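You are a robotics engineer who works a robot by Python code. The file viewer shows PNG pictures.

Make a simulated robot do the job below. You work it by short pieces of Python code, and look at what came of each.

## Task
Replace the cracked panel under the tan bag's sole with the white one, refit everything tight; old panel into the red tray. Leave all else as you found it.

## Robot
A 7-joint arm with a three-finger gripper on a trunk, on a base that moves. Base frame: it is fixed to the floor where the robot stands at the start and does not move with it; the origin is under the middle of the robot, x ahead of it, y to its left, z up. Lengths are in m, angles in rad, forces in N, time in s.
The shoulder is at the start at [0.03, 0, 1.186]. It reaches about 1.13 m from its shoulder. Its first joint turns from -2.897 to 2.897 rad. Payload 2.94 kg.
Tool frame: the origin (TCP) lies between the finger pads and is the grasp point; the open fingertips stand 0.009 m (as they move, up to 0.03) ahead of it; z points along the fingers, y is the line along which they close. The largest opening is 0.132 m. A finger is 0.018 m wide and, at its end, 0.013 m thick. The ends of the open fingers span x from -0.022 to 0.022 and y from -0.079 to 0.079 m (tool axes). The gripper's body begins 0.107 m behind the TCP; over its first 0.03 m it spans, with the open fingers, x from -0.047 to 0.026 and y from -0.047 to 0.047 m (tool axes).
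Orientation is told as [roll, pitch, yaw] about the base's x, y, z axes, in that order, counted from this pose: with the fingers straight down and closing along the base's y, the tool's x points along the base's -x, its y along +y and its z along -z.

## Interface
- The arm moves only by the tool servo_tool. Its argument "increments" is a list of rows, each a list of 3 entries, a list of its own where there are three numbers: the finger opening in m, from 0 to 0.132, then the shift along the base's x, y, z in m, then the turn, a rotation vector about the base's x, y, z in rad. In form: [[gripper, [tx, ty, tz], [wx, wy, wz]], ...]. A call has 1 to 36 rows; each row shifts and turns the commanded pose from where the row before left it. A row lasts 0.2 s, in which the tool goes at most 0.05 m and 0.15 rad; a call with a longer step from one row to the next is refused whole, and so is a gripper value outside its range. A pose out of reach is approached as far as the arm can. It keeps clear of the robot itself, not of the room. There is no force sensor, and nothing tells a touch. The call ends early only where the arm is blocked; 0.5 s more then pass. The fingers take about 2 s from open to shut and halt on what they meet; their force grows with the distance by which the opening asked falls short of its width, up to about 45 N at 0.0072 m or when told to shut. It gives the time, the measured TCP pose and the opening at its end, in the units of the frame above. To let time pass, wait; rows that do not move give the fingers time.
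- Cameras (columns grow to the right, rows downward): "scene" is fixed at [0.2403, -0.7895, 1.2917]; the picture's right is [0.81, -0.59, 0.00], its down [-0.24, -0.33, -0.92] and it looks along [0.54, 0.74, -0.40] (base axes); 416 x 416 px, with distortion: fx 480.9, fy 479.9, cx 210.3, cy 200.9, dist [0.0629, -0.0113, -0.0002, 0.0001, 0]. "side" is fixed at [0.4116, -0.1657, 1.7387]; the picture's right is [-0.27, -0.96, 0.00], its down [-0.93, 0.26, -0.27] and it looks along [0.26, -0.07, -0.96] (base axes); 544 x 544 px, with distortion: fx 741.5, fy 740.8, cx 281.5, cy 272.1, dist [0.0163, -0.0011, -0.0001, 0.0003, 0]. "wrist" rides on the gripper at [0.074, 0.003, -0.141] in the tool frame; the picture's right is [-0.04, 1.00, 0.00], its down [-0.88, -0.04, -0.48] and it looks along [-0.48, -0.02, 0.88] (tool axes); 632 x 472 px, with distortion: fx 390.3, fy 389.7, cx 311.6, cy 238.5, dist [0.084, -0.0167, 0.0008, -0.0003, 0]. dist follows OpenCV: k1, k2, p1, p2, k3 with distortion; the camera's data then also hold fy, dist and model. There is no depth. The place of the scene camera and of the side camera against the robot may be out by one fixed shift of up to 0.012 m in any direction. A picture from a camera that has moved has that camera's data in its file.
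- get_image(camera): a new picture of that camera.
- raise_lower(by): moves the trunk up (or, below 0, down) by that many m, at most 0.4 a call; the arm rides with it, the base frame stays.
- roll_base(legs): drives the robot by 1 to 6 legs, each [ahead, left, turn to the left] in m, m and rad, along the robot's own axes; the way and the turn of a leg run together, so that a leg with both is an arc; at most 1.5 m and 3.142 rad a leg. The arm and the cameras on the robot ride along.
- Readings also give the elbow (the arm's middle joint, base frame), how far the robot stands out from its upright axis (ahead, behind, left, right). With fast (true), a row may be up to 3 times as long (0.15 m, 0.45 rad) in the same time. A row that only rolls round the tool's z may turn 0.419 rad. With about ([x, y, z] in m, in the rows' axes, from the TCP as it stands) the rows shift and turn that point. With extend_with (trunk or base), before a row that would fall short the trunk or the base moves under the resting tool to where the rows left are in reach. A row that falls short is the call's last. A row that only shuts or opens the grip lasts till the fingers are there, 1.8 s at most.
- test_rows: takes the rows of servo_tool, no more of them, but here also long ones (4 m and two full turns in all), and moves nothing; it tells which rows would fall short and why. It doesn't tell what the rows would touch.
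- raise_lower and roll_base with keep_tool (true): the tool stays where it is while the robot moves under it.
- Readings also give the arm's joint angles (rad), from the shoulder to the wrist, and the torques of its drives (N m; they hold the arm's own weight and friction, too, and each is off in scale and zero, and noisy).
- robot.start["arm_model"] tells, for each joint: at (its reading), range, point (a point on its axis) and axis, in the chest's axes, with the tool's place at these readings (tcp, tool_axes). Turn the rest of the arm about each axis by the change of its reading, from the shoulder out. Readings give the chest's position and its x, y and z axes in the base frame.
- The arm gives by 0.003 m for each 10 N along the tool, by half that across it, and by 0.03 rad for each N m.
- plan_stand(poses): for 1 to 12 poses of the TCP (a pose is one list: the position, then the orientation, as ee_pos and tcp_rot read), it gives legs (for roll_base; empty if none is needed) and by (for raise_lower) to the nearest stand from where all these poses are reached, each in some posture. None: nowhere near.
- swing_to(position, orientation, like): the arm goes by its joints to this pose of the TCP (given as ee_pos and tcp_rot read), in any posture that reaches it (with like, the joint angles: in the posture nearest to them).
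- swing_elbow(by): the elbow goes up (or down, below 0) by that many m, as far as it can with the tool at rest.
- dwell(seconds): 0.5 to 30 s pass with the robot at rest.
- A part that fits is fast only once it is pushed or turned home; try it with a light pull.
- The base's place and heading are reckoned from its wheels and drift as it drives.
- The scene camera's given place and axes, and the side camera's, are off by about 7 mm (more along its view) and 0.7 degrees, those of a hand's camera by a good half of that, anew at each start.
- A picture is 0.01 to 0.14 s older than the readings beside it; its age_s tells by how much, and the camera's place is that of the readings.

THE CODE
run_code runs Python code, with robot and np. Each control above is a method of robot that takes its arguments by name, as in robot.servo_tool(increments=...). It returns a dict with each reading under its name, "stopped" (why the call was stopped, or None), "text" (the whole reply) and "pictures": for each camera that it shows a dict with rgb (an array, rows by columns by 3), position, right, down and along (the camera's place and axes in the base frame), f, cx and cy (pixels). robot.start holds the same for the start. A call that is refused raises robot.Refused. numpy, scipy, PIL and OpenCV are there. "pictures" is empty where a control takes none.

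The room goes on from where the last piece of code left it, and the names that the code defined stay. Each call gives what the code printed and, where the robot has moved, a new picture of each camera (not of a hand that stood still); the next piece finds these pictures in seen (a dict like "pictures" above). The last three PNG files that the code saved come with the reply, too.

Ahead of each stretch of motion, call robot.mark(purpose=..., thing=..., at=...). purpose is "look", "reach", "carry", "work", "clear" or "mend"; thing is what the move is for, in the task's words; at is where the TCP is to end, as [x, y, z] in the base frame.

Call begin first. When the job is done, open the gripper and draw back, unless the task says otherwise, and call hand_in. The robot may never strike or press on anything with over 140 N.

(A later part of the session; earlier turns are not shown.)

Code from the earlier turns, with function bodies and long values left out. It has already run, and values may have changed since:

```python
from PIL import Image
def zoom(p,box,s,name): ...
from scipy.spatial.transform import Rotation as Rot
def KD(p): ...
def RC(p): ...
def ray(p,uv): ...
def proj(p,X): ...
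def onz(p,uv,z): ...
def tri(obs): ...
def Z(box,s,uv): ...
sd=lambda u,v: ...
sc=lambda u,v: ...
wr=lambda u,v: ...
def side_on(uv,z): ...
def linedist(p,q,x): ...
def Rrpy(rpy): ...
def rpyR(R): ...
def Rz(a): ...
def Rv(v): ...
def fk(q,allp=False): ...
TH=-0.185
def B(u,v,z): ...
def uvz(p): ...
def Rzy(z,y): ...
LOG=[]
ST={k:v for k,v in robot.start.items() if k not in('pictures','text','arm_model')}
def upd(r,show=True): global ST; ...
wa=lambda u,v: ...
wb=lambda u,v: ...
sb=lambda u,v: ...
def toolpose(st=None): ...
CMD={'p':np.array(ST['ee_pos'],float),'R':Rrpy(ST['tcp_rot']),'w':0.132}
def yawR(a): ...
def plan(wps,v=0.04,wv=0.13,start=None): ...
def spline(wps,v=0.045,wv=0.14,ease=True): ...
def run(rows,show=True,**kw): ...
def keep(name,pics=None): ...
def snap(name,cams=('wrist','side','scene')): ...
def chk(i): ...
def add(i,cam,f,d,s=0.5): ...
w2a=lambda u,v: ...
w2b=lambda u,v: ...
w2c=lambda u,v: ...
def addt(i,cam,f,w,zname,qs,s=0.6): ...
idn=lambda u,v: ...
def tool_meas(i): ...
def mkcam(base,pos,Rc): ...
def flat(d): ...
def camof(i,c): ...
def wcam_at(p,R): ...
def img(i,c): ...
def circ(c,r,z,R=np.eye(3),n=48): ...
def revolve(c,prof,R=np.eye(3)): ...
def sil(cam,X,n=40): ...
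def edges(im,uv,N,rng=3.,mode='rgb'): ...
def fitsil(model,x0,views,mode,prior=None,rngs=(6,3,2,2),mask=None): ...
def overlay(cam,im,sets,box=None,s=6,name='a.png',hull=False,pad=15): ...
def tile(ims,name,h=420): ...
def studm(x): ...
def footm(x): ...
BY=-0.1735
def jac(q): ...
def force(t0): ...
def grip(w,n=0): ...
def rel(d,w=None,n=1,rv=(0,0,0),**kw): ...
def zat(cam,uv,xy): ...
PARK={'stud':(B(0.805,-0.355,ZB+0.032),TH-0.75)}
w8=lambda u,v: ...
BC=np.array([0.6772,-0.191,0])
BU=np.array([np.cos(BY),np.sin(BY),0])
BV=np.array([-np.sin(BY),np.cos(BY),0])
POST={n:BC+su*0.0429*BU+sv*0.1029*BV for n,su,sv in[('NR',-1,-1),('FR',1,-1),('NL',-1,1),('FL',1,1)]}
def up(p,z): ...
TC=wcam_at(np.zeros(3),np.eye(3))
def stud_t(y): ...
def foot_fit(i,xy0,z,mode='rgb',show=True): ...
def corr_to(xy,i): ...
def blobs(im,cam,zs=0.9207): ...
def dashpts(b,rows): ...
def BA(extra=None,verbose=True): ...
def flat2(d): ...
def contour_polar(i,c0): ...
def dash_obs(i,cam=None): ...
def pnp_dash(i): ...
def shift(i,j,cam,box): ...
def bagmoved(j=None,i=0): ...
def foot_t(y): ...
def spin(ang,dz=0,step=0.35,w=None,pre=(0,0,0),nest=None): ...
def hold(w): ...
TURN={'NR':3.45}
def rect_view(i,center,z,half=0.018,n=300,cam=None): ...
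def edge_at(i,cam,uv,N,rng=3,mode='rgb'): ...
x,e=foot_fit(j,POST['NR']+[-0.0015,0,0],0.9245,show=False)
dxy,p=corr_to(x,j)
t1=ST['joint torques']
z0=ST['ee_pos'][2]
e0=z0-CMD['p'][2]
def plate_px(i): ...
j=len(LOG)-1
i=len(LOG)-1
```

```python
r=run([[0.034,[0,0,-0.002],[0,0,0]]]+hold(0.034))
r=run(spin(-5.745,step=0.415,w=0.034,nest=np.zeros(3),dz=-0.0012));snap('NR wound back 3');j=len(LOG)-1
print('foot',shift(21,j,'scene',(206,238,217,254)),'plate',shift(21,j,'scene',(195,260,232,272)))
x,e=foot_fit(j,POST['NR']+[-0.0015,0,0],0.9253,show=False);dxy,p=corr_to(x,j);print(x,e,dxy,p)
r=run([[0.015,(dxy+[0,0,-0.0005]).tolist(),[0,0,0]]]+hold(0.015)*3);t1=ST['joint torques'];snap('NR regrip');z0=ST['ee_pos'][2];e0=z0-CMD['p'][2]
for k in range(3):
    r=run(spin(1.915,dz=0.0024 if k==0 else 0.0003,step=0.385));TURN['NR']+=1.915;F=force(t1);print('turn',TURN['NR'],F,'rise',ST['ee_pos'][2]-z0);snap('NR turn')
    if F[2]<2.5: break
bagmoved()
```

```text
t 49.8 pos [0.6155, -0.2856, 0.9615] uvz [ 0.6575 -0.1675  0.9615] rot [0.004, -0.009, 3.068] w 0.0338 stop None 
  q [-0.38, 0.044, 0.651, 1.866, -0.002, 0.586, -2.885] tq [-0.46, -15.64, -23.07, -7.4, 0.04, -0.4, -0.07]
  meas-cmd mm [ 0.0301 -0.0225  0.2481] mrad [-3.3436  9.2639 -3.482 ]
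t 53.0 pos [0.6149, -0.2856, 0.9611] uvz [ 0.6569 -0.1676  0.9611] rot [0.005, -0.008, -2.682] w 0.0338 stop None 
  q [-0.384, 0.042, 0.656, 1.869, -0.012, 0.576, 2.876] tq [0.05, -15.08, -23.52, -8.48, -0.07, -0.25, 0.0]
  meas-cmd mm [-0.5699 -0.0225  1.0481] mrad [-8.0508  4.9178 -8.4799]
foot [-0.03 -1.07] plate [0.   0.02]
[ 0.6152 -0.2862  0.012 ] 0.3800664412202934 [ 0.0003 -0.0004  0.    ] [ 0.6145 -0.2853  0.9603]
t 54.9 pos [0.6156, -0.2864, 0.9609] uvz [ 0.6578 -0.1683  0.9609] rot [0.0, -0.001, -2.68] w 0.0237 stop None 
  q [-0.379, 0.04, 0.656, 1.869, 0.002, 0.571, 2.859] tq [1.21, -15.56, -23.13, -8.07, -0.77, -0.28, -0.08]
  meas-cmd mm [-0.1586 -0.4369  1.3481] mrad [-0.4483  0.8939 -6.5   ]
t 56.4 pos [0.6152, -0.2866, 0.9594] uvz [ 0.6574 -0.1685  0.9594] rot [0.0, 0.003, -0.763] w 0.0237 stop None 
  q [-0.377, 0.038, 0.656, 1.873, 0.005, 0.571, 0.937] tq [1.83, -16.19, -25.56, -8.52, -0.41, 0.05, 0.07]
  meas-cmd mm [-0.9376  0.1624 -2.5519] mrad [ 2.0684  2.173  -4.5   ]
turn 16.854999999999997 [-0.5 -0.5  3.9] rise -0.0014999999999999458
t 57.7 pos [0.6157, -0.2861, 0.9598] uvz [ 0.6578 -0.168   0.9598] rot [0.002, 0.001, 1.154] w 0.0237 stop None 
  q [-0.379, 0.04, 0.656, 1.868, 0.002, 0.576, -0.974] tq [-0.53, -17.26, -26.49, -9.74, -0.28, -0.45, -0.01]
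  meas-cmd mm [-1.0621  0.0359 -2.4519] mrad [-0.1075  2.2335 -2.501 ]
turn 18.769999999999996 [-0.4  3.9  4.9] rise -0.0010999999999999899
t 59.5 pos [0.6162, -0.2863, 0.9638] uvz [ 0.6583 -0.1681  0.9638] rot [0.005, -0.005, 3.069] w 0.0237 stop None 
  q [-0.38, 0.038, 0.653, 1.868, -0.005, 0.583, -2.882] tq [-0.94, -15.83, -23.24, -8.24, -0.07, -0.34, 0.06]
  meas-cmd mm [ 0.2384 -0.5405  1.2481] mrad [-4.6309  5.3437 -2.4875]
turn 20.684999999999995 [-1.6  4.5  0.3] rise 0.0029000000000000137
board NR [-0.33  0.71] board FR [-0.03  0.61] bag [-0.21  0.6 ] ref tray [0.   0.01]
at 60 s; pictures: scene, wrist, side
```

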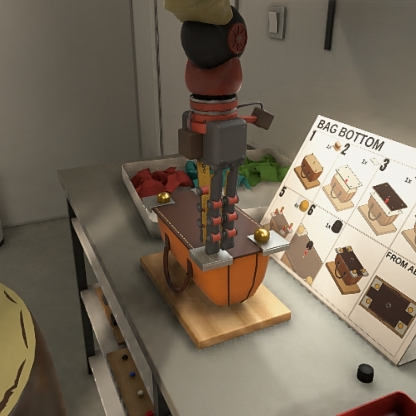

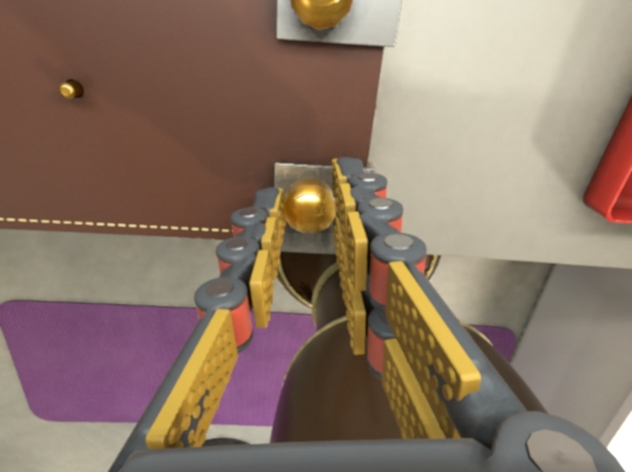

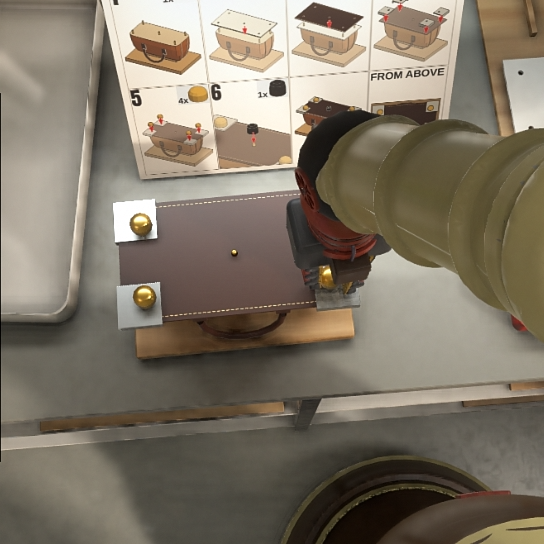

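```python
def yaw_now():
    return rpyR(CMD['R'])[2]
YAW=yaw_now()
def path(wps,v=0.045,wv=0.3,ease=True):
    """top-down path; wps: (p, unwrapped yaw, opening[, speed]); the hand is kept upright"""
    global YAW
    y0=yaw_now();y0+=2*np.pi*np.round((YAW-y0)/(2*np.pi))
    P=[CMD['p'].copy()];Y=[y0];Ws=[CMD['w']]
    for wp in wps:
        P.append(P[-1] if wp[0] is None else np.array(wp[0],float));Y.append(Y[-1] if wp[1] is None else wp[1]);Ws.append(Ws[-1] if wp[2] is None else wp[2])
    L=[max(np.linalg.norm(P[i+1]-P[i])/(wps[i][3] if len(wps[i])>3 else v),abs(Y[i+1]-Y[i])/wv,1e-6) for i in range(len(wps))]
    cs=np.r_[0,np.cumsum(L)];T=cs[-1];n=int(np.ceil(T+(1 if ease and T>1 else 0)-1e-9));wt=np.ones(n)
    if ease and n>2: wt[0]=wt[-1]=0.5
    s=np.r_[0,np.cumsum(wt)]/wt.sum()*T;rows=[];pp,yy=P[0],Y[0]
    for t in s[1:]:
        i=min(np.searchsorted(cs,t-1e-9)-1,len(L)-1);f=(t-cs[i])/L[i];p=P[i]+f*(P[i+1]-P[i]);y=Y[i]+f*(Y[i+1]-Y[i])
        rows.append([float(Ws[i+1]),(p-pp).tolist(),[0,0,float(y-yy)]]);pp,yy=p,y
    return rows
_run0=run
def run(rows,show=True,**kw):
    global YAW
    r=_run0(rows,show,**kw);YAW+=sum(x[2][2] for x in rows);return r
print(YAW,rpyR(CMD['R']))
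FPARK={'NR':B(0.745,-0.355,0),'FR':B(0.69,-0.355,0),'NL':B(0.635,-0.355,0),'FL':B(0.58,-0.355,0)}
pk=up(FPARK['NR'],0.8108);p0=CMD['p'].copy()
robot.mark(purpose='carry',thing='near right brass foot to the bench',at=pk.tolist())
rows=path([(p0+[0,0,0.012],None,None,0.012),(up(p0,0.99),YAW-0.3,None,0.025),(up(B(0.70,-0.31,0),0.985),1.4,None),(up(pk,0.90),0.4,None),(up(pk,0.83),TH,None),(pk,None,None,0.012)])
print(len(rows),robot.test_rows(increments=rows)['text'])
try:
    r=run(rows);snap('NR foot down')
except robot.Refused as ex: print('refused',ex)
```

```text
3.0715000000000017 [0.     0.     3.0715]
15 every row is in reach
refused row 3 steps farther than a row can; nothing moved
at 60 s; pictures: scene, wrist, side
```

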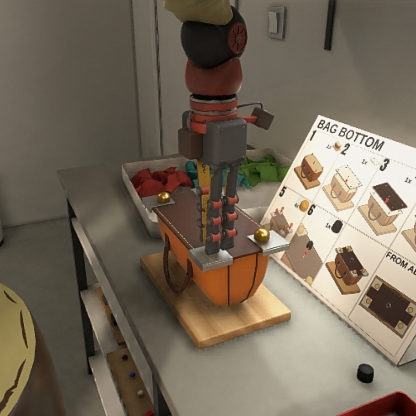

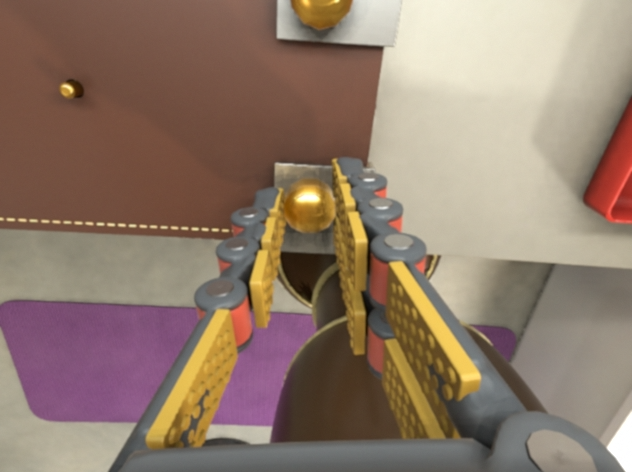

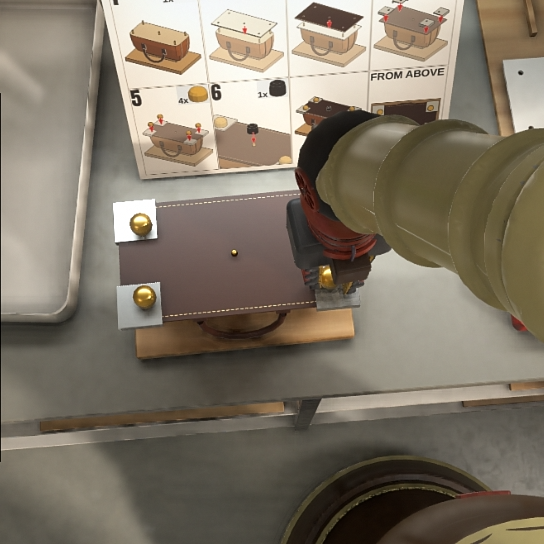

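```python
path.__defaults__=(0.045,0.148,True)
rows=path([(p0+[0,0,0.012],None,None,0.012),(up(p0,0.99),YAW-0.3,None,0.025),(up(B(0.70,-0.30,0),0.985),1.6,None),(up(B(0.74,-0.35,0),0.92),0.7,None),(up(pk,0.835),TH,None),(pk,None,None,0.012)])
print(len(rows));r=run(rows);snap('NR foot down')
```

```text
27
t 65.2 pos [0.6663, -0.4857, 0.8115] uvz [ 0.7443 -0.3548  0.8115] rot [0.003, 0.0, -0.182] w 0.0237 stop None 
  q [0.042, 0.394, 0.74, 1.618, 0.012, 0.384, -0.068] tq [0.03, -21.12, -24.01, -6.21, -0.08, -0.35, -0.01]
  meas-cmd mm [-0.6865  0.2825  0.7   ] mrad [ 2.9496 -0.5474  3.    ]
at 65 s; pictures: scene, wrist, side
```

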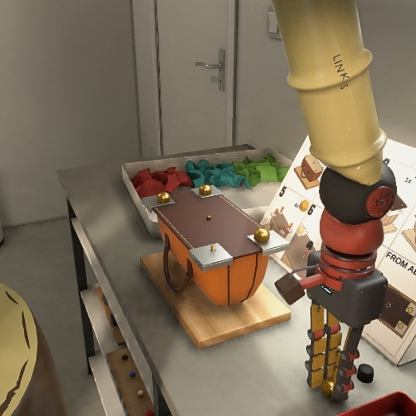

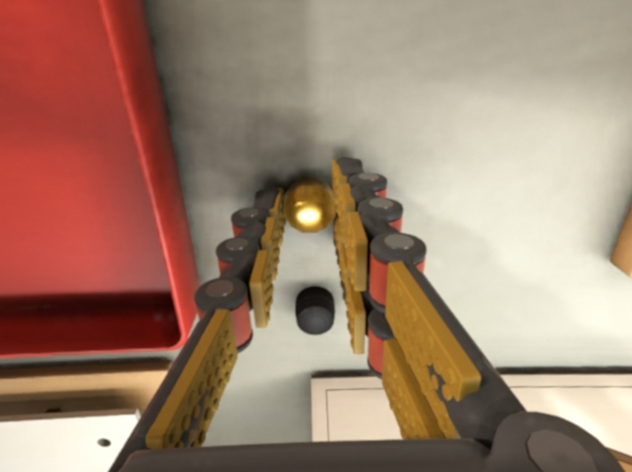

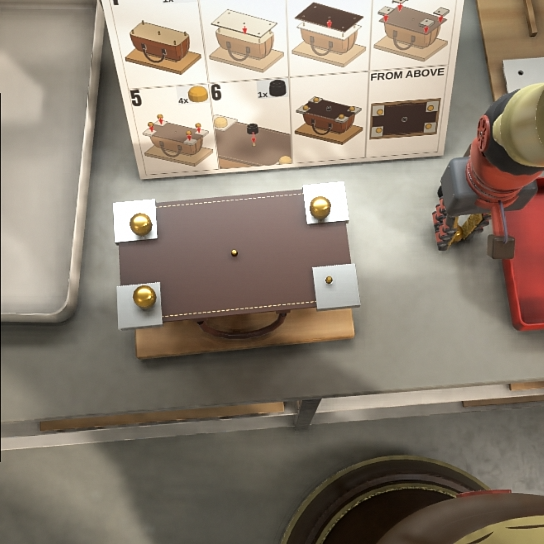

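```python
def azim(p): return float(np.arctan2(p[1]+0.3655,p[0]-0.176))
PARK['NR']=(np.array(ST['ee_pos']),TH)
for n in POST: POST[n]=POST[n]+[-0.0012,-0.0005,0]
def leave_to_foot(prev,name,lab):
    robot.mark(purpose='clear',thing=prev,at=(CMD['p']+[0,0,0.04]).tolist())
    run(hold(0.036));snap(prev+' released')
    P=POST[name];y=azim(P)-1.9;p0=CMD['p'].copy()
    robot.mark(purpose='reach',thing=lab,at=up(P,0.957).tolist())
    mid=up(p0+0.35*(P-p0),0.0);mid=B(uvz(mid)[0],min(uvz(mid)[1],-0.29),0.985)
    run(path([(p0+[0,0,0.035],None,0.036,0.03),(up(p0,0.92),TH-0.25,0.04),(mid,TH+0.45*(y-TH),0.04),(up(P,0.995),y,0.04),(up(P,0.98),None,0.04,0.02)]))
    snap('over '+name);i=len(LOG)-1
    x,e=foot_fit(i,P,0.923);dxy,p=corr_to(x,i);print('foot',x,e,'corr',dxy*1000,p)
    return x,dxy,p
x,dxy,p=leave_to_foot('near right brass foot','FR','far right brass foot')
```

```text
t 66.1 pos [0.6664, -0.486, 0.8118] uvz [ 0.7444 -0.3551  0.8118] rot [0.002, -0.001, -0.193] w 0.0357 stop None 
  q [0.042, 0.394, 0.74, 1.618, 0.01, 0.386, -0.058] tq [0.07, -19.96, -23.04, -6.1, 0.15, -0.22, -0.06]
  meas-cmd mm [-0.5865 -0.0175  1.    ] mrad [ 1.7765 -1.3579 -7.999 ]
t 69.4 pos [0.702, -0.2997, 0.98] uvz [ 0.7452 -0.1655  0.98  ] rot [0.002, -0.005, -1.782] w 0.0395 stop None 
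  q [-0.326, 0.182, 0.583, 1.67, -0.009, 0.703, 1.915] tq [-0.34, -18.04, -25.39, -9.01, 0.11, -0.4, -0.02]
  meas-cmd mm [1.5078 0.561  0.    ] mrad [-5.3055 -0.9226 -5.7445]
foot [ 0.7008 -0.3004  0.012 ] 0.3214526169364831 corr [-1.2326 -0.9564  0.    ] [ 0.7016 -0.2994  0.9798]
at 69 s; pictures: scene, wrist, side, a.png
```

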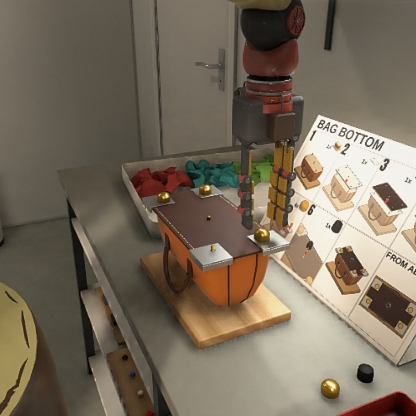

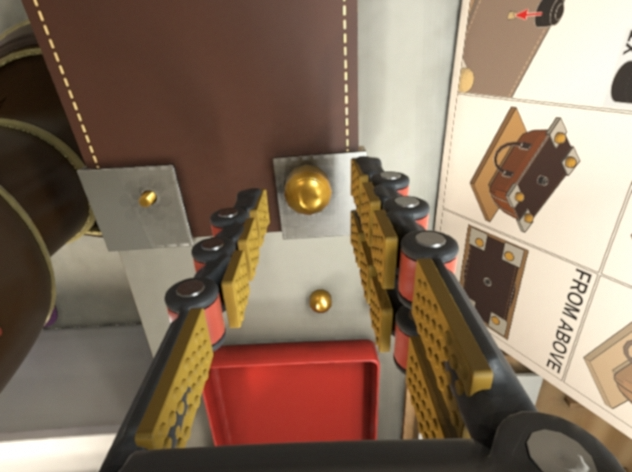

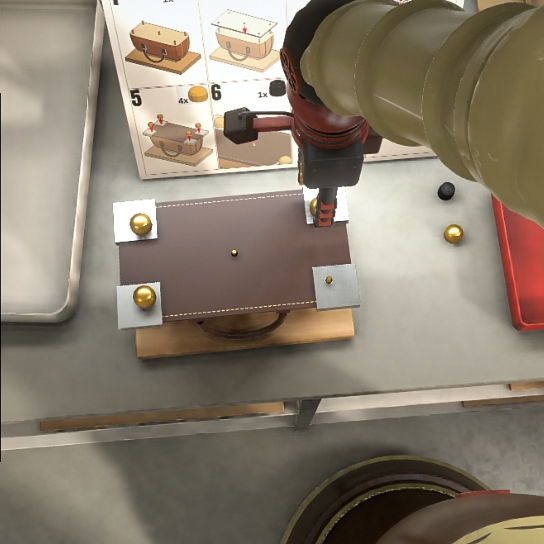

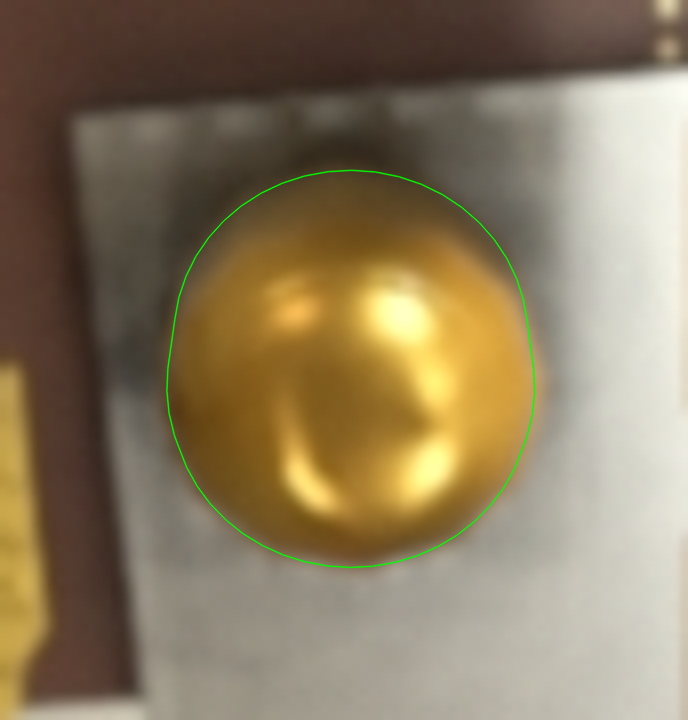

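```python
def brief(tag,t=None):
    print(tag,'z',ST['ee_pos'][2],'w',ST['gripper_width'],'q7',ST['joint angles'][6],'tq7',ST['joint torques'][6],'err',((np.array(ST['ee_pos'])-CMD['p'])*1000).round(1),'yawerr',round(Rot.from_matrix(Rrpy(ST['tcp_rot'])@CMD['R'].T).as_rotvec()[2]*1000,1),'F',force(t) if t is not None else '',ST['stopped'])
def unscrew(name,lab,dxy,p,x,last=19.5):
    run(path([(CMD['p']+dxy+[0,0,0.9572-p[2]],None,0.036,0.015)]),False);t0=ST['joint torques'];brief('down')
    robot.mark(purpose='work',thing=lab+': unscrew',at=(CMD['p']+[0,0,0.004]).tolist())
    tot=0;k=0
    while True:
        run(hold(0.015),False);snap(name+' grip');brief('grip',t0)
        a=min(ST['joint angles'][6]+2.86,last-tot);final=a>=last-tot-1e-6
        run(spin(a,dz=a/6283+(0.002 if final else 0),step=0.41),False);tot+=a;snap(name+' turned');brief('turned %.2f'%tot,t0)
        if final or ST['stopped']: break
        run(hold(0.034)+spin(-5.72,step=0.41,w=0.034,nest=np.zeros(3)),False);snap(name+' wound');j=len(LOG)-1;t0=ST['joint torques']
        x,e=foot_fit(j,x,0.923+tot/6283,show=False);dxy,p=corr_to(x,j);print('  corr',(dxy*1000).round(1),round(e,2),p[2])
        if np.linalg.norm(dxy)>0.003: print('odd');return None
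        if np.linalg.norm(dxy)>0.0004: run([[0.015,dxy.tolist(),[0,0,0]]],False)
    TURN[name]=tot;bagmoved();return t0
t0=unscrew('FR','far right brass foot',dxy,p,x)
```

```text
down z 0.958 w 0.0364 q7 1.906 tq7 0.01 err [ 1.2 -0.5  0.6] yawerr -0.7 F  None
grip z 0.9567 w 0.0239 q7 1.906 tq7 0.02 err [ 1.1  0.2 -0.7] yawerr -0.7 F [-2.7 -2.   0.3] None
turned 4.77 z 0.9584 w 0.0239 q7 -2.859 tq7 -0.06 err [-0.4 -0.3  0.2] yawerr 0.2 F [-3.9 -0.1  0.6] None
  corr [ 0.1 -0.6  0. ] 0.36 0.9586854244679739
grip z 0.9584 w 0.0239 q7 2.861 tq7 0.09 err [-0.4  1.   0.2] yawerr -1.8 F [-1.4 -0.7 -0. ] None
turned 10.49 z 0.9589 w 0.0239 q7 -2.855 tq7 -0.12 err [ 0.6  0.7 -0.2] yawerr -3.7 F [-1.3 -0.2  2.3] None
  corr [-0.2  0.9  0. ] 0.43 0.9601861141572462
grip z 0.9595 w 0.0239 q7 2.876 tq7 -0.08 err [-0.6 -0.1  0.4] yawerr -6.7 F [-2.   2.3  0.7] None
turned 16.22 z 0.9607 w 0.0239 q7 -2.876 tq7 0.02 err [-1.7 -0.7  0.7] yawerr -4.7 F [-1.5  1.6  3.9] None
  corr [-0.3 -1.4  0. ] 0.4 0.9614846121334082
grip z 0.9617 w 0.0243 q7 2.85 tq7 0.08 err [0.7 0.7 1.7] yawerr -5.7 F [-0.1  1.1 -1.4] None
turned 19.50 z 0.9641 w 0.0243 q7 -0.445 tq7 0.02 err [0.1 0.5 1.6] yawerr -4.7 F [-0.2  1.7 -0.8] None
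board NR [-0.39  0.71] board FR [-0.05  0.62] bag [-0.23  0.55] ref tray [0.   0.01]
at 101 s; pictures: scene, wrist, side
```

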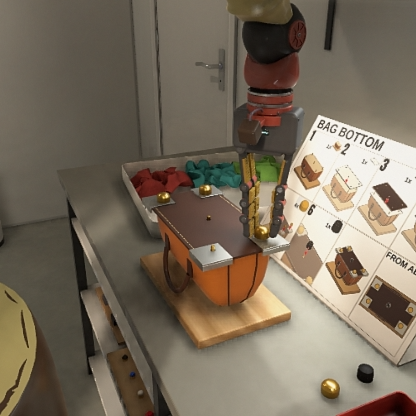

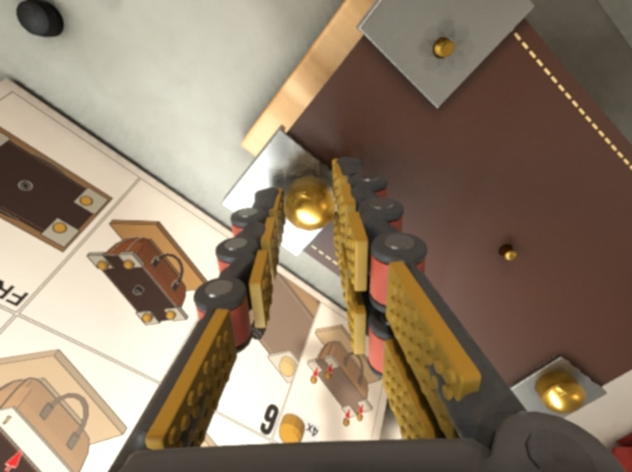

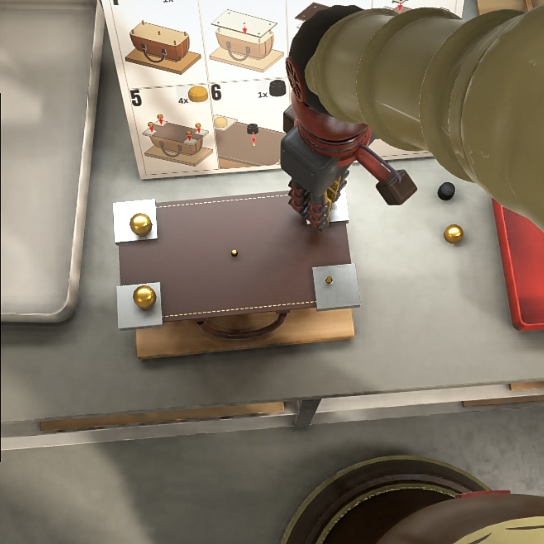

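```python
def foot_in_hand(i,z0=0.034):
    m=lambda y:foot_t([y[0],y[1],y[2]])
    msk=lambda uv,N:np.abs(N[:,1])>0.45
    x,e=fitsil(lambda y:foot_t([0.0003,y[0],y[1]]),[0.0004,z0],[(TC,img(i,'wrist'))],'gold',prior=[0.001,1],rngs=(5,3,2),mask=lambda uv,N:N[:,1]>0.5)
    return x,e
n=len(LOG)
for i in [12,13]+list(range(n-18,n)):
    if 'grip' in LOG[i][0] or 'turn' in LOG[i][0] or 'down' in LOG[i][0]:
        x,e=foot_in_hand(i);print(i,LOG[i][0],(x*1000).round(1),round(e,2),'bottom z',round(tool_meas(i)[0][2]-x[1],4))
tile([np.array(Image.fromarray(img(i,'wrist')).crop((260,150,360,270))) for i in(n-2,n-1)]+[np.array(Image.fromarray(img(n-1,'scene')).crop((240,205,290,255)))],'a.png',520)
```

```text
12 NR gripped [ 0.4 33.5] 0.07 bottom z 0.9222
13 NR turned [ 0.4 33.2] 0.18 bottom z 0.923
34 NR regrip [ 0.3 34.9] 0.19 bottom z 0.9256
35 NR turn [ 0.7 34.9] 0.17 bottom z 0.9248
36 NR turn [ 0.3 34.9] 0.17 bottom z 0.9251
37 NR turn [ 0.4 35.2] 0.21 bottom z 0.9284
38 NR foot down [ 0.4 34.9] 0.05 bottom z 0.7763
41 FR grip [ 0.4 34.1] 0.23 bottom z 0.9229
42 FR turned [ 0.5 34.6] 0.18 bottom z 0.9239
44 FR grip [ 0.5 35.4] 0.09 bottom z 0.9229
45 FR turned [ 0.3 35.7] 0.19 bottom z 0.9232
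47 FR grip [ 0.5 37.2] 0.16 bottom z 0.9228
48 FR turned [ 0.4 37.4] 0.17 bottom z 0.9236
50 FR grip [ 0.6 38. ] 0.2 bottom z 0.9242
51 FR turned [ 0.5 37.6] 0.18 bottom z 0.9266
at 101 s; pictures: a.png
```

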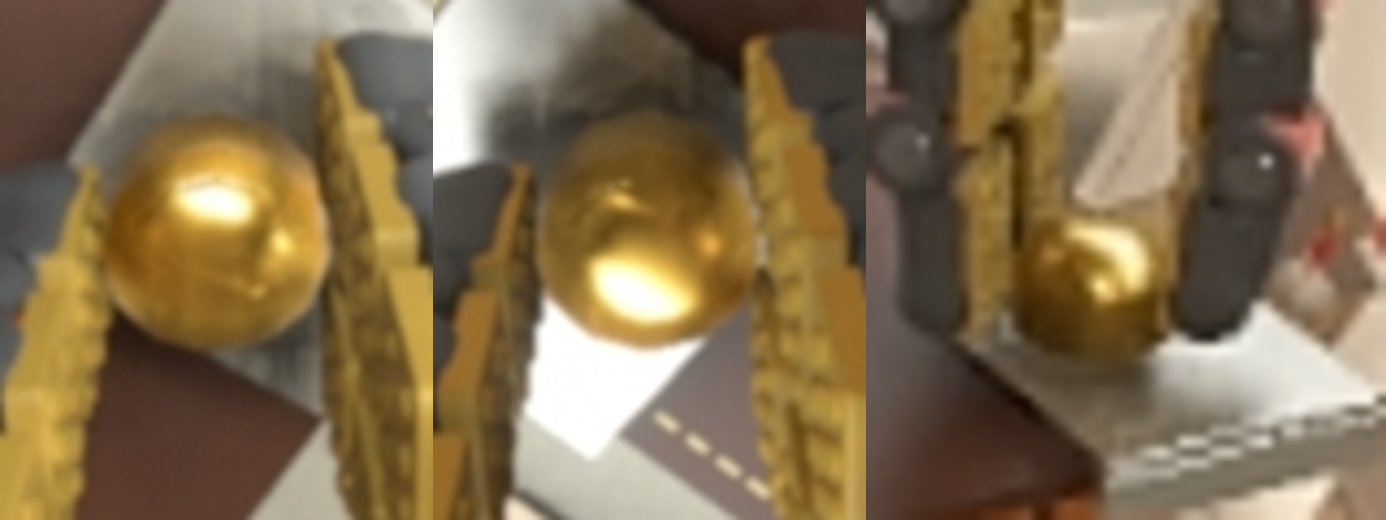

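```python
def park_foot(name,lab):
    x,e=foot_in_hand(len(LOG)-1);pk=up(FPARK[name],0.7762+x[1]);p0=CMD['p'].copy();y0=YAW
    robot.mark(purpose='carry',thing=lab+' to the bench',at=pk.tolist())
    mid=up(B(0.5*(uvz(p0)[0]+uvz(pk)[0]),-0.30,0),0.985)
    run(path([(p0+[0,0,0.012],None,None,0.01),(up(p0,0.99),None,None,0.025),(mid,0.5*(y0+TH),None),(up(pk,0.92),TH,None),(up(pk,0.835),TH,None),(pk,None,None,0.012)]))
    snap(name+' foot down');x,e=foot_in_hand(len(LOG)-1);print('in hand',x,e,'bottom',tool_meas(len(LOG)-1)[0][2]-x[1])
    PARK[name]=(np.array(ST['ee_pos']),TH)
park_foot('FR','far right brass foot')
```

```text
t 103.8 pos [0.6129, -0.4766, 0.8143] uvz [ 0.6901 -0.3557  0.8143] rot [0.001, 0.0, -0.193] w 0.0243 stop None 
  q [0.047, 0.284, 0.813, 1.731, 0.007, 0.309, -0.061] tq [-0.68, -17.26, -22.49, -5.41, 0.21, -0.15, -0.03]
  meas-cmd mm [-0.025  -0.7345  0.4678] mrad [ 0.9822 -0.1879 -8.    ]
in hand [0.0004 0.0374] 0.1233828157361927 bottom 0.7774964116247846
at 104 s; pictures: scene, wrist, side
```

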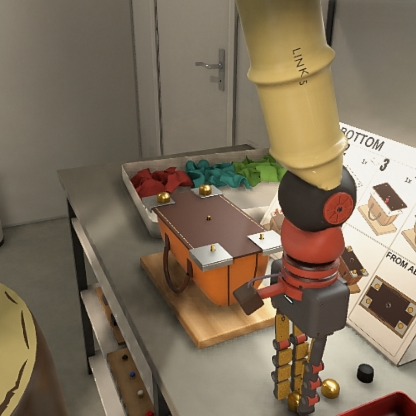

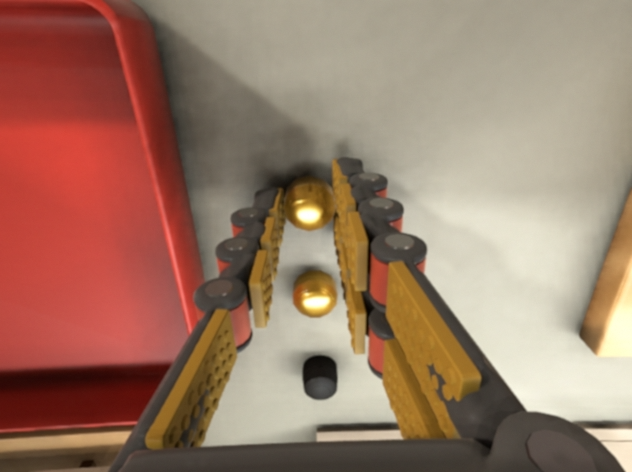

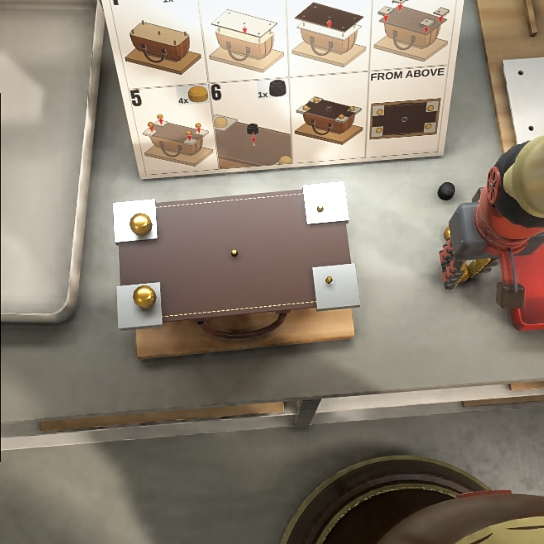

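```python
x,dxy,p=leave_to_foot('far right brass foot','NL','near left brass foot')
```

```text
t 104.6 pos [0.614, -0.4773, 0.816] uvz [ 0.6913 -0.3562  0.816 ] rot [0.0, 0.002, -0.193] w 0.0361 stop None 
  q [0.047, 0.284, 0.812, 1.73, 0.005, 0.312, -0.058] tq [-0.15, -17.9, -21.94, -4.63, 0.08, -0.34, 0.02]
  meas-cmd mm [ 1.075  -1.4345  2.1678] mrad [ 0.3758  1.9644 -8.    ]
t 108.0 pos [0.6498, -0.083, 0.9815] uvz [0.654  0.0379 0.9815] rot [-0.001, -0.004, -1.369] w 0.0401 stop None 
  q [-0.738, 0.229, 0.572, 1.597, -0.005, 0.74, 1.913] tq [-0.2, -19.68, -25.92, -10.02, 0.21, -0.4, 0.02]
  meas-cmd mm [-1.7078 -0.261   1.5   ] mrad [-4.1197  0.1667 -5.4788]
foot [ 0.652  -0.0836  0.012 ] 0.2072515002888622 corr [ 1.3845 -1.0241  0.    ] [ 0.6503 -0.0828  0.9819]
at 108 s; pictures: scene, wrist, side, a.png
```

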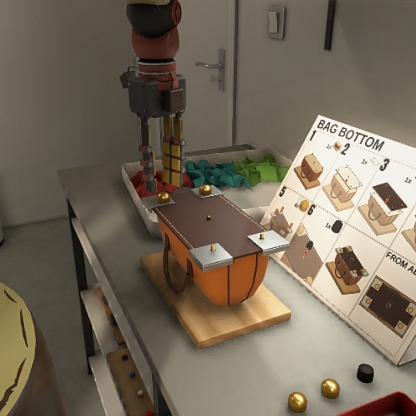

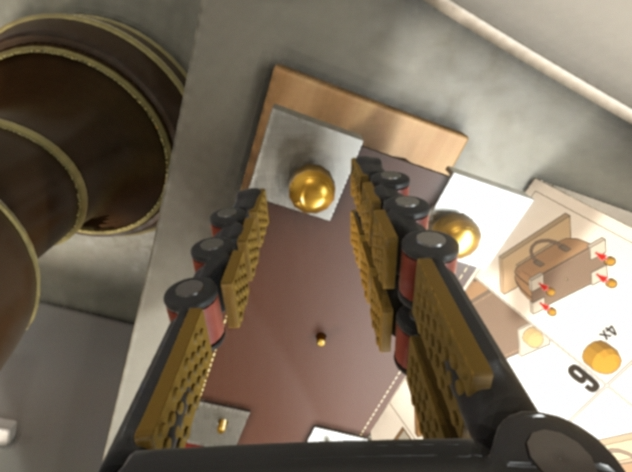

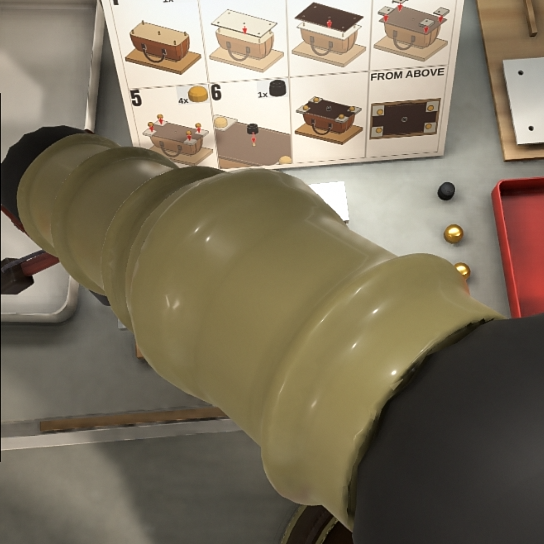

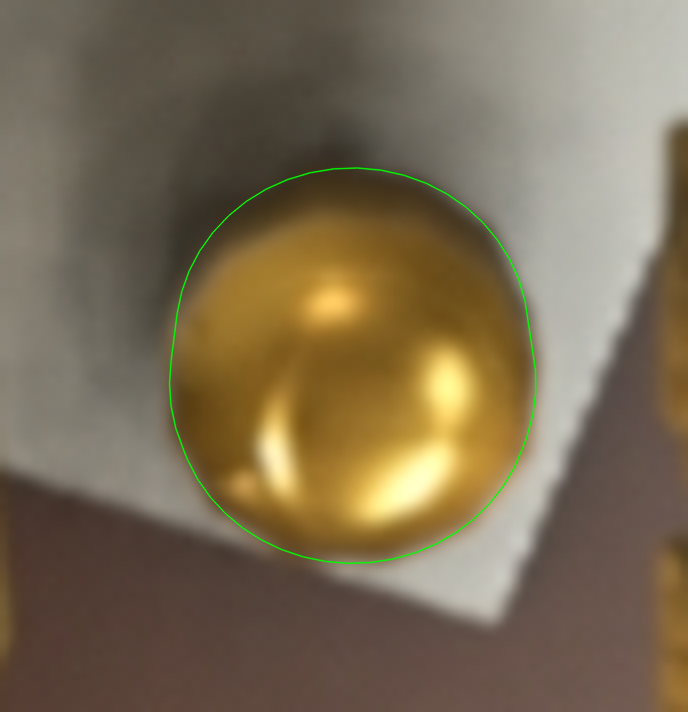

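```python
def unscrew(name,lab,dxy,p,x,last=19.5):
    run(path([(CMD['p']+dxy+[0,0,0.9568-p[2]],None,0.036,0.015)]),False);t0=ST['joint torques'];brief('down')
    robot.mark(purpose='work',thing=lab+': unscrew',at=(CMD['p']+[0,0,0.004]).tolist())
    tot=0;dxy=np.zeros(3)
    while True:
        run([[0.015,dxy.tolist(),[0,0,0]]]+(hold(0.015)*3 if dxy.any() else []),False);snap(name+' grip');xh,e=foot_in_hand(len(LOG)-1);brief('grip (%.4f)'%xh[1],t0)
        a=min(ST['joint angles'][6]+2.86,last-tot);final=a>=last-tot-1e-6
        run(spin(a,dz=a/8500+(0.002 if final else 0),step=0.41),False);tot+=a;snap(name+' turned');xh,e=foot_in_hand(len(LOG)-1);brief('turned %.2f (%.4f)'%(tot,xh[1]),t0)
        if final or ST['stopped']: break
        dz=float(np.clip(0.0343-xh[1],-0.001,0.0))
        run(hold(0.034)+spin(-5.72,step=0.41,w=0.034,nest=np.zeros(3),dz=dz),False);snap(name+' wound');j=len(LOG)-1;t0=ST['joint torques']
        x,e=foot_fit(j,x,0.923+tot/8500,show=False);dxy,p=corr_to(x,j);print('  corr',(dxy*1000).round(1),round(e,2),p[2])
        if np.linalg.norm(dxy)>0.003: print('odd');return None
        if np.linalg.norm(dxy)<0.0005: dxy=np.zeros(3)
    TURN[name]=tot;bagmoved();return t0
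t0=unscrew('NL','near left brass foot',dxy,p,x)
```

```text
down z 0.9561 w 0.0362 q7 1.904 tq7 -0.07 err [ 0.1 -0.6  1.2] yawerr -6.5 F  None
grip (0.0340) z 0.9562 w 0.024 q7 1.902 tq7 -0.04 err [-0.3 -0.1  1.3] yawerr -4.5 F [ 1.1 -2.3  0. ] None
turned 4.76 (0.0340) z 0.9575 w 0.024 q7 -2.868 tq7 -0.01 err [-0.1  0.7  2. ] yawerr 0.7 F [ 2.7 -2.3 -3.1] None
  corr [-0.8 -0.2  0. ] 0.29 0.9568437070360253
grip (0.0340) z 0.9573 w 0.0239 q7 2.868 tq7 0.04 err [ 0.3 -1.3  1.8] yawerr -5.5 F [ 0.8 -1.8 -0.2] None
turned 10.49 (0.0336) z 0.9572 w 0.0238 q7 -2.871 tq7 -0.06 err [0.3 1.9 1.1] yawerr -2.3 F [ 1.4 -2.1 -2.8] None
  corr [ 0.1 -0.4  0. ] 0.41 0.9570736836185403
grip (0.0351) z 0.9577 w 0.0245 q7 2.866 tq7 -0.01 err [-1.1 -0.6  1.6] yawerr -3.5 F [-0.   2.1 -1.9] None
turned 16.22 (0.0348) z 0.9568 w 0.0245 q7 -2.871 tq7 0.05 err [-0.4 -0.9  0. ] yawerr -4.3 F [-0.2 -0.1 -3.7] None
  corr [-0.1  0.3  0. ] 0.4 0.9562444608762789
grip (0.0322) z 0.9569 w 0.0239 q7 2.855 tq7 0.01 err [0.6 0.5 0.6] yawerr -7.5 F [1.6 0.5 0.1] None
turned 19.50 (0.0322) z 0.96 w 0.0239 q7 -0.449 tq7 0.04 err [0.  0.3 1.3] yawerr -2.5 F [-0.7 -0.5 -0.1] None
board NR [-0.36  0.71] board FR [-0.08  0.65] bag [-0.2   0.52] ref tray [0.01 0.02]
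at 139 s; pictures: scene, wrist, side
```

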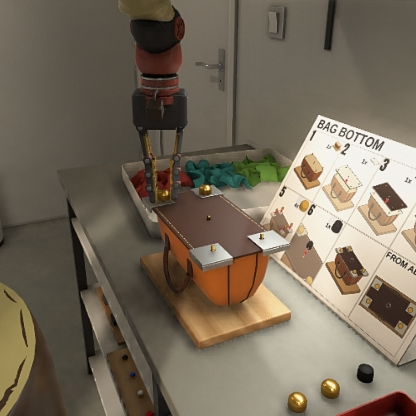

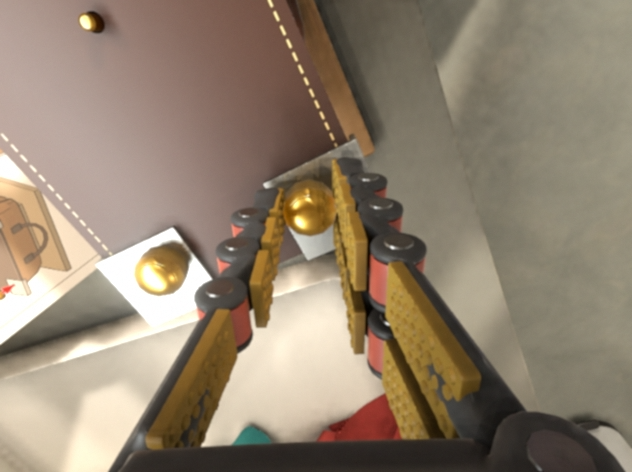

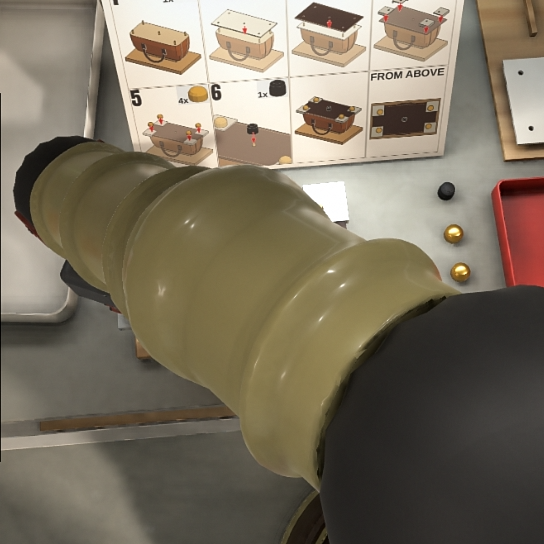

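```python
park_foot('NL','near left brass foot')
x,dxy,p=leave_to_foot('near left brass foot','FL','far left brass foot')
```

```text
t 143.1 pos [0.5591, -0.4668, 0.8099] uvz [ 0.6354 -0.356   0.8099] rot [0.004, -0.004, -0.191] w 0.0239 stop None 
  q [0.058, 0.197, 0.883, 1.84, 0.017, 0.215, -0.082] tq [-0.31, -16.8, -21.17, -3.91, 0.06, -0.33, -0.04]
  meas-cmd mm [ 0.2365 -1.0516  1.4852] mrad [ 3.1819 -4.6771 -5.992 ]
in hand [0.0004 0.0318] 0.1849284021672304 bottom 0.7783840799457117
t 144.0 pos [0.5573, -0.4654, 0.81] uvz [ 0.6334 -0.3549  0.81  ] rot [0.003, -0.002, -0.189] w 0.0357 stop None 
  q [0.058, 0.197, 0.885, 1.84, 0.012, 0.215, -0.077] tq [-0.65, -15.18, -20.44, -4.13, 0.04, -0.22, 0.01]
  meas-cmd mm [-1.5635  0.3484  1.5852] mrad [ 2.5759 -2.5229 -3.997 ]
t 147.5 pos [0.7356, -0.0983, 0.9834] uvz [0.7411 0.0387 0.9834] rot [0.003, -0.004, -1.455] w 0.0396 stop None 
  q [-0.648, 0.377, 0.513, 1.421, -0.007, 0.822, 1.908] tq [-0.15, -22.82, -27.06, -9.78, 0.1, -0.35, -0.11]
  meas-cmd mm [-0.4196 -0.7493  3.4   ] mrad [-3.6244 -3.4444 -1.2649]
foot [ 0.7372 -0.0982  0.012 ] 0.20500305632455706 corr [ 1.0854 -0.5305  0.    ] [ 0.7356 -0.0979  0.9825]
at 147 s; pictures: scene, wrist, side, a.png
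```

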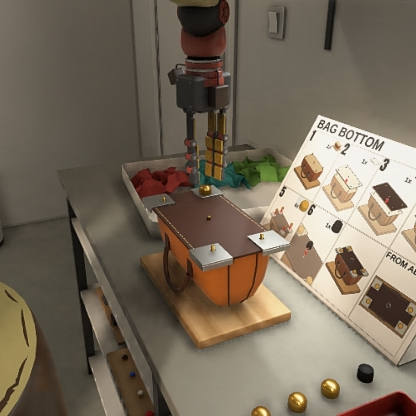

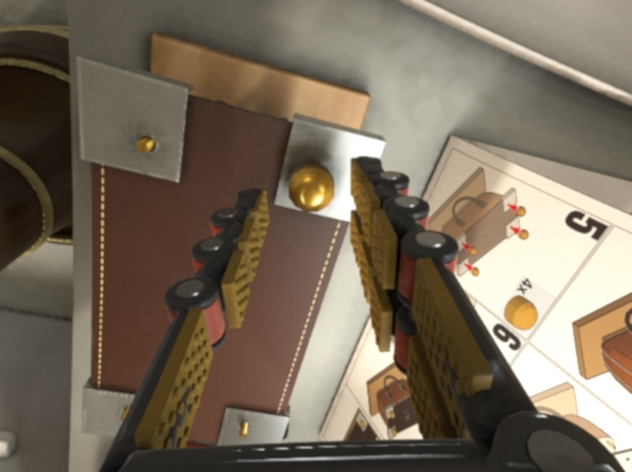

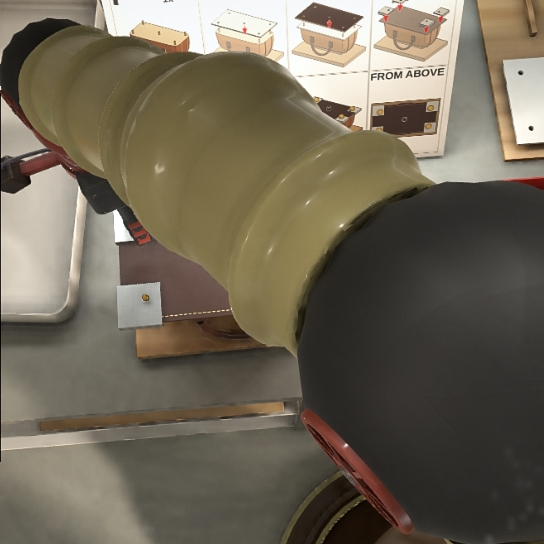

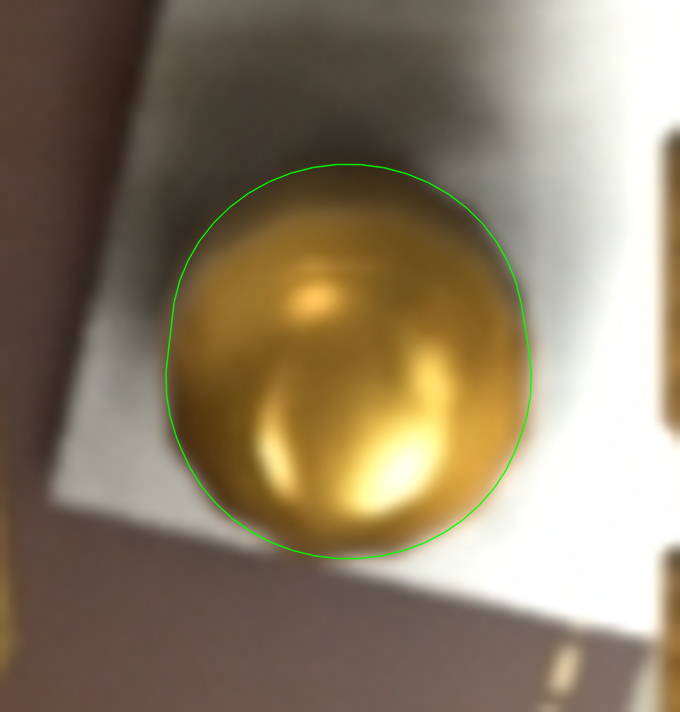

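```python
CMD['p']=p.copy()
t0=unscrew('FL','far left brass foot',dxy,p,x)
```

```text
down z 0.9556 w 0.0356 q7 1.908 tq7 -0.07 err [ 0.3 -0.1 -1.2] yawerr -1.3 F  None
grip (0.0322) z 0.9552 w 0.0241 q7 1.906 tq7 0.02 err [ 0.2  0.8 -1.6] yawerr -1.3 F [-0.6 -1.6  0.3] None
turned 4.77 (0.0330) z 0.9563 w 0.024 q7 -2.862 tq7 -0.07 err [ 1.2  0.2 -1.1] yawerr -2.1 F [-0.2  1.5 -1.8] None
  corr [ 0.4 -1.5  0. ] 0.28 0.9551605173698778
grip (0.0339) z 0.9574 w 0.0246 q7 2.852 tq7 0.04 err [0.1 1.3 0. ] yawerr -1.3 F [ 1.4 -0.9  1.1] None
turned 10.48 (0.0342) z 0.957 w 0.0246 q7 -2.866 tq7 -0.05 err [-0.6  0.5 -1. ] yawerr -0.1 F [ 3.6 -3.7 -1.8] None
  corr [-0.4 -0.3  0. ] 0.3 0.9560703195291124
grip (0.0317) z 0.9557 w 0.0235 q7 2.857 tq7 -0.05 err [-0.5  1.9 -2.3] yawerr -0.3 F [ 0.1 -2.9  0.9] None
turned 16.20 (0.0320) z 0.9575 w 0.0235 q7 -2.852 tq7 -0.01 err [-0.1  1.4 -1.2] yawerr -3.1 F [ 1.2 -3.4 -0.1] None
  corr [-0.7  0.3  0. ] 0.27 0.9559825903982663
grip (0.0303) z 0.9548 w 0.0237 q7 2.871 tq7 0.02 err [ 1.2  0.  -3.9] yawerr -4.3 F [-2.5 -2.2  1.5] None
turned 19.50 (0.0305) z 0.959 w 0.0237 q7 -0.447 tq7 0.02 err [ 0.8 -0.3 -2.1] yawerr 0.7 F [-0.6 -0.4  1.3] None
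board NR [-0.34  0.64] board FR [-0.03  0.62] bag [-0.2   0.57] ref tray [0.01 0.01]
at 178 s; pictures: scene, wrist, side
```

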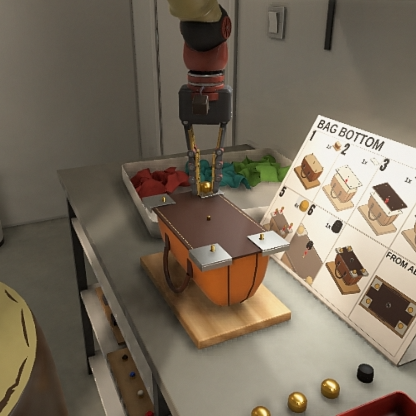

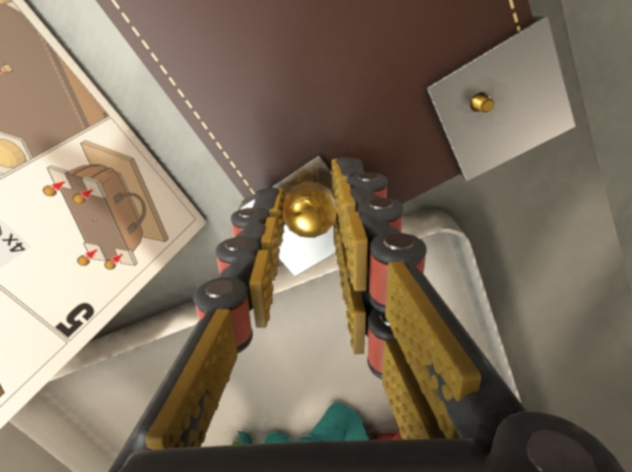

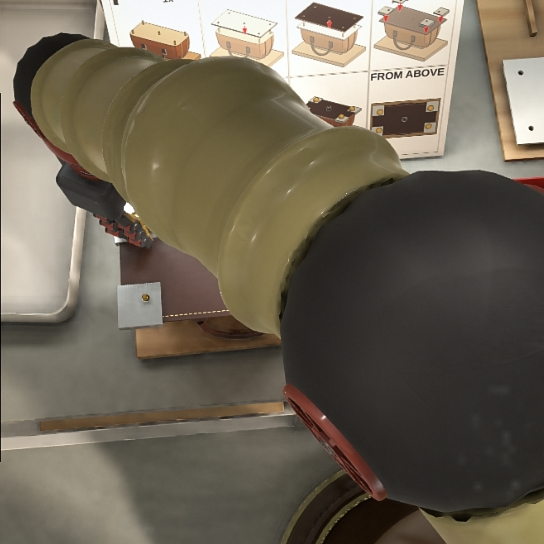

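```python
zoom(img(len(LOG)-1,'wrist'),(420,10,590,190),6,'b.png')
CMD['p']=CMD['p']+[0,0,-0.0015];FPARK['FL'][2]=0
_fih=foot_in_hand
def foot_in_hand(i,z0=0.034):
    x,e=_fih(i,z0);x[1]=max(x[1],0.0328);return x,e
park_foot('FL','far left brass foot')
foot_in_hand=_fih
BC=BC+[-0.0007,-0.0009,0]
PLC={n:BC+su*0.0504*BU+sv*0.1107*BV for n,su,sv in[('NR',-1,-1),('FR',1,-1),('NL',-1,1),('FL',1,1)]}
robot.mark(purpose='clear',thing='far left brass foot',at=(CMD['p']+[0,0,0.04]).tolist())
run(hold(0.036));snap('FL released');p0=CMD['p'].copy();P=PLC['FR']
robot.mark(purpose='reach',thing='far right corner plate',at=up(P,0.953).tolist())
run(path([(p0+[0,0,0.035],None,0.036,0.03),(up(p0+0.15*(P-p0),0.93),None,0.062),(up(B(0.68,-0.27,0),0.99),BY,0.062),(up(P,0.995),BY,0.062),(up(P,0.975),None,0.062,0.02)]))
snap('over FR plate')
```

```text
t 181.6 pos [0.5065, -0.4566, 0.8088] uvz [ 0.5818 -0.3556  0.8088] rot [0.002, 0.002, -0.187] w 0.0237 stop None 
  q [0.066, 0.124, 0.939, 1.946, 0.014, 0.129, -0.091] tq [-0.03, -12.4, -19.01, -3.44, 0.05, -0.53, -0.02]
  meas-cmd mm [ 1.698  -0.9686 -0.2   ] mrad [ 2.3354  1.5956 -2.002 ]
in hand [0.0003 0.0328] 0.13735280970419694 bottom 0.7764863047614958
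t 182.6 pos [0.506, -0.4565, 0.8093] uvz [ 0.5813 -0.3556  0.8093] rot [0.0, 0.002, -0.187] w 0.0359 stop None 
  q [0.066, 0.124, 0.937, 1.948, 0.01, 0.131, -0.087] tq [0.77, -12.32, -18.96, -3.17, -0.06, -0.4, 0.06]
  meas-cmd mm [ 1.198  -0.8686  0.3   ] mrad [ 0.3699  1.9655 -2.    ]
t 185.3 pos [0.7085, -0.3101, 0.976] uvz [ 0.7535 -0.1745  0.976 ] rot [-0.001, -0.001, -0.177] w 0.0617 stop None 
  q [-0.304, 0.202, 0.592, 1.649, 0.0, 0.693, 0.283] tq [0.44, -19.34, -25.16, -8.34, 0.25, -0.42, -0.05]
  meas-cmd mm [ 1.4669 -0.4614  1.    ] mrad [-1.159  -0.8103 -3.5005]
at 185 s; pictures: scene, wrist, side, b.png
```

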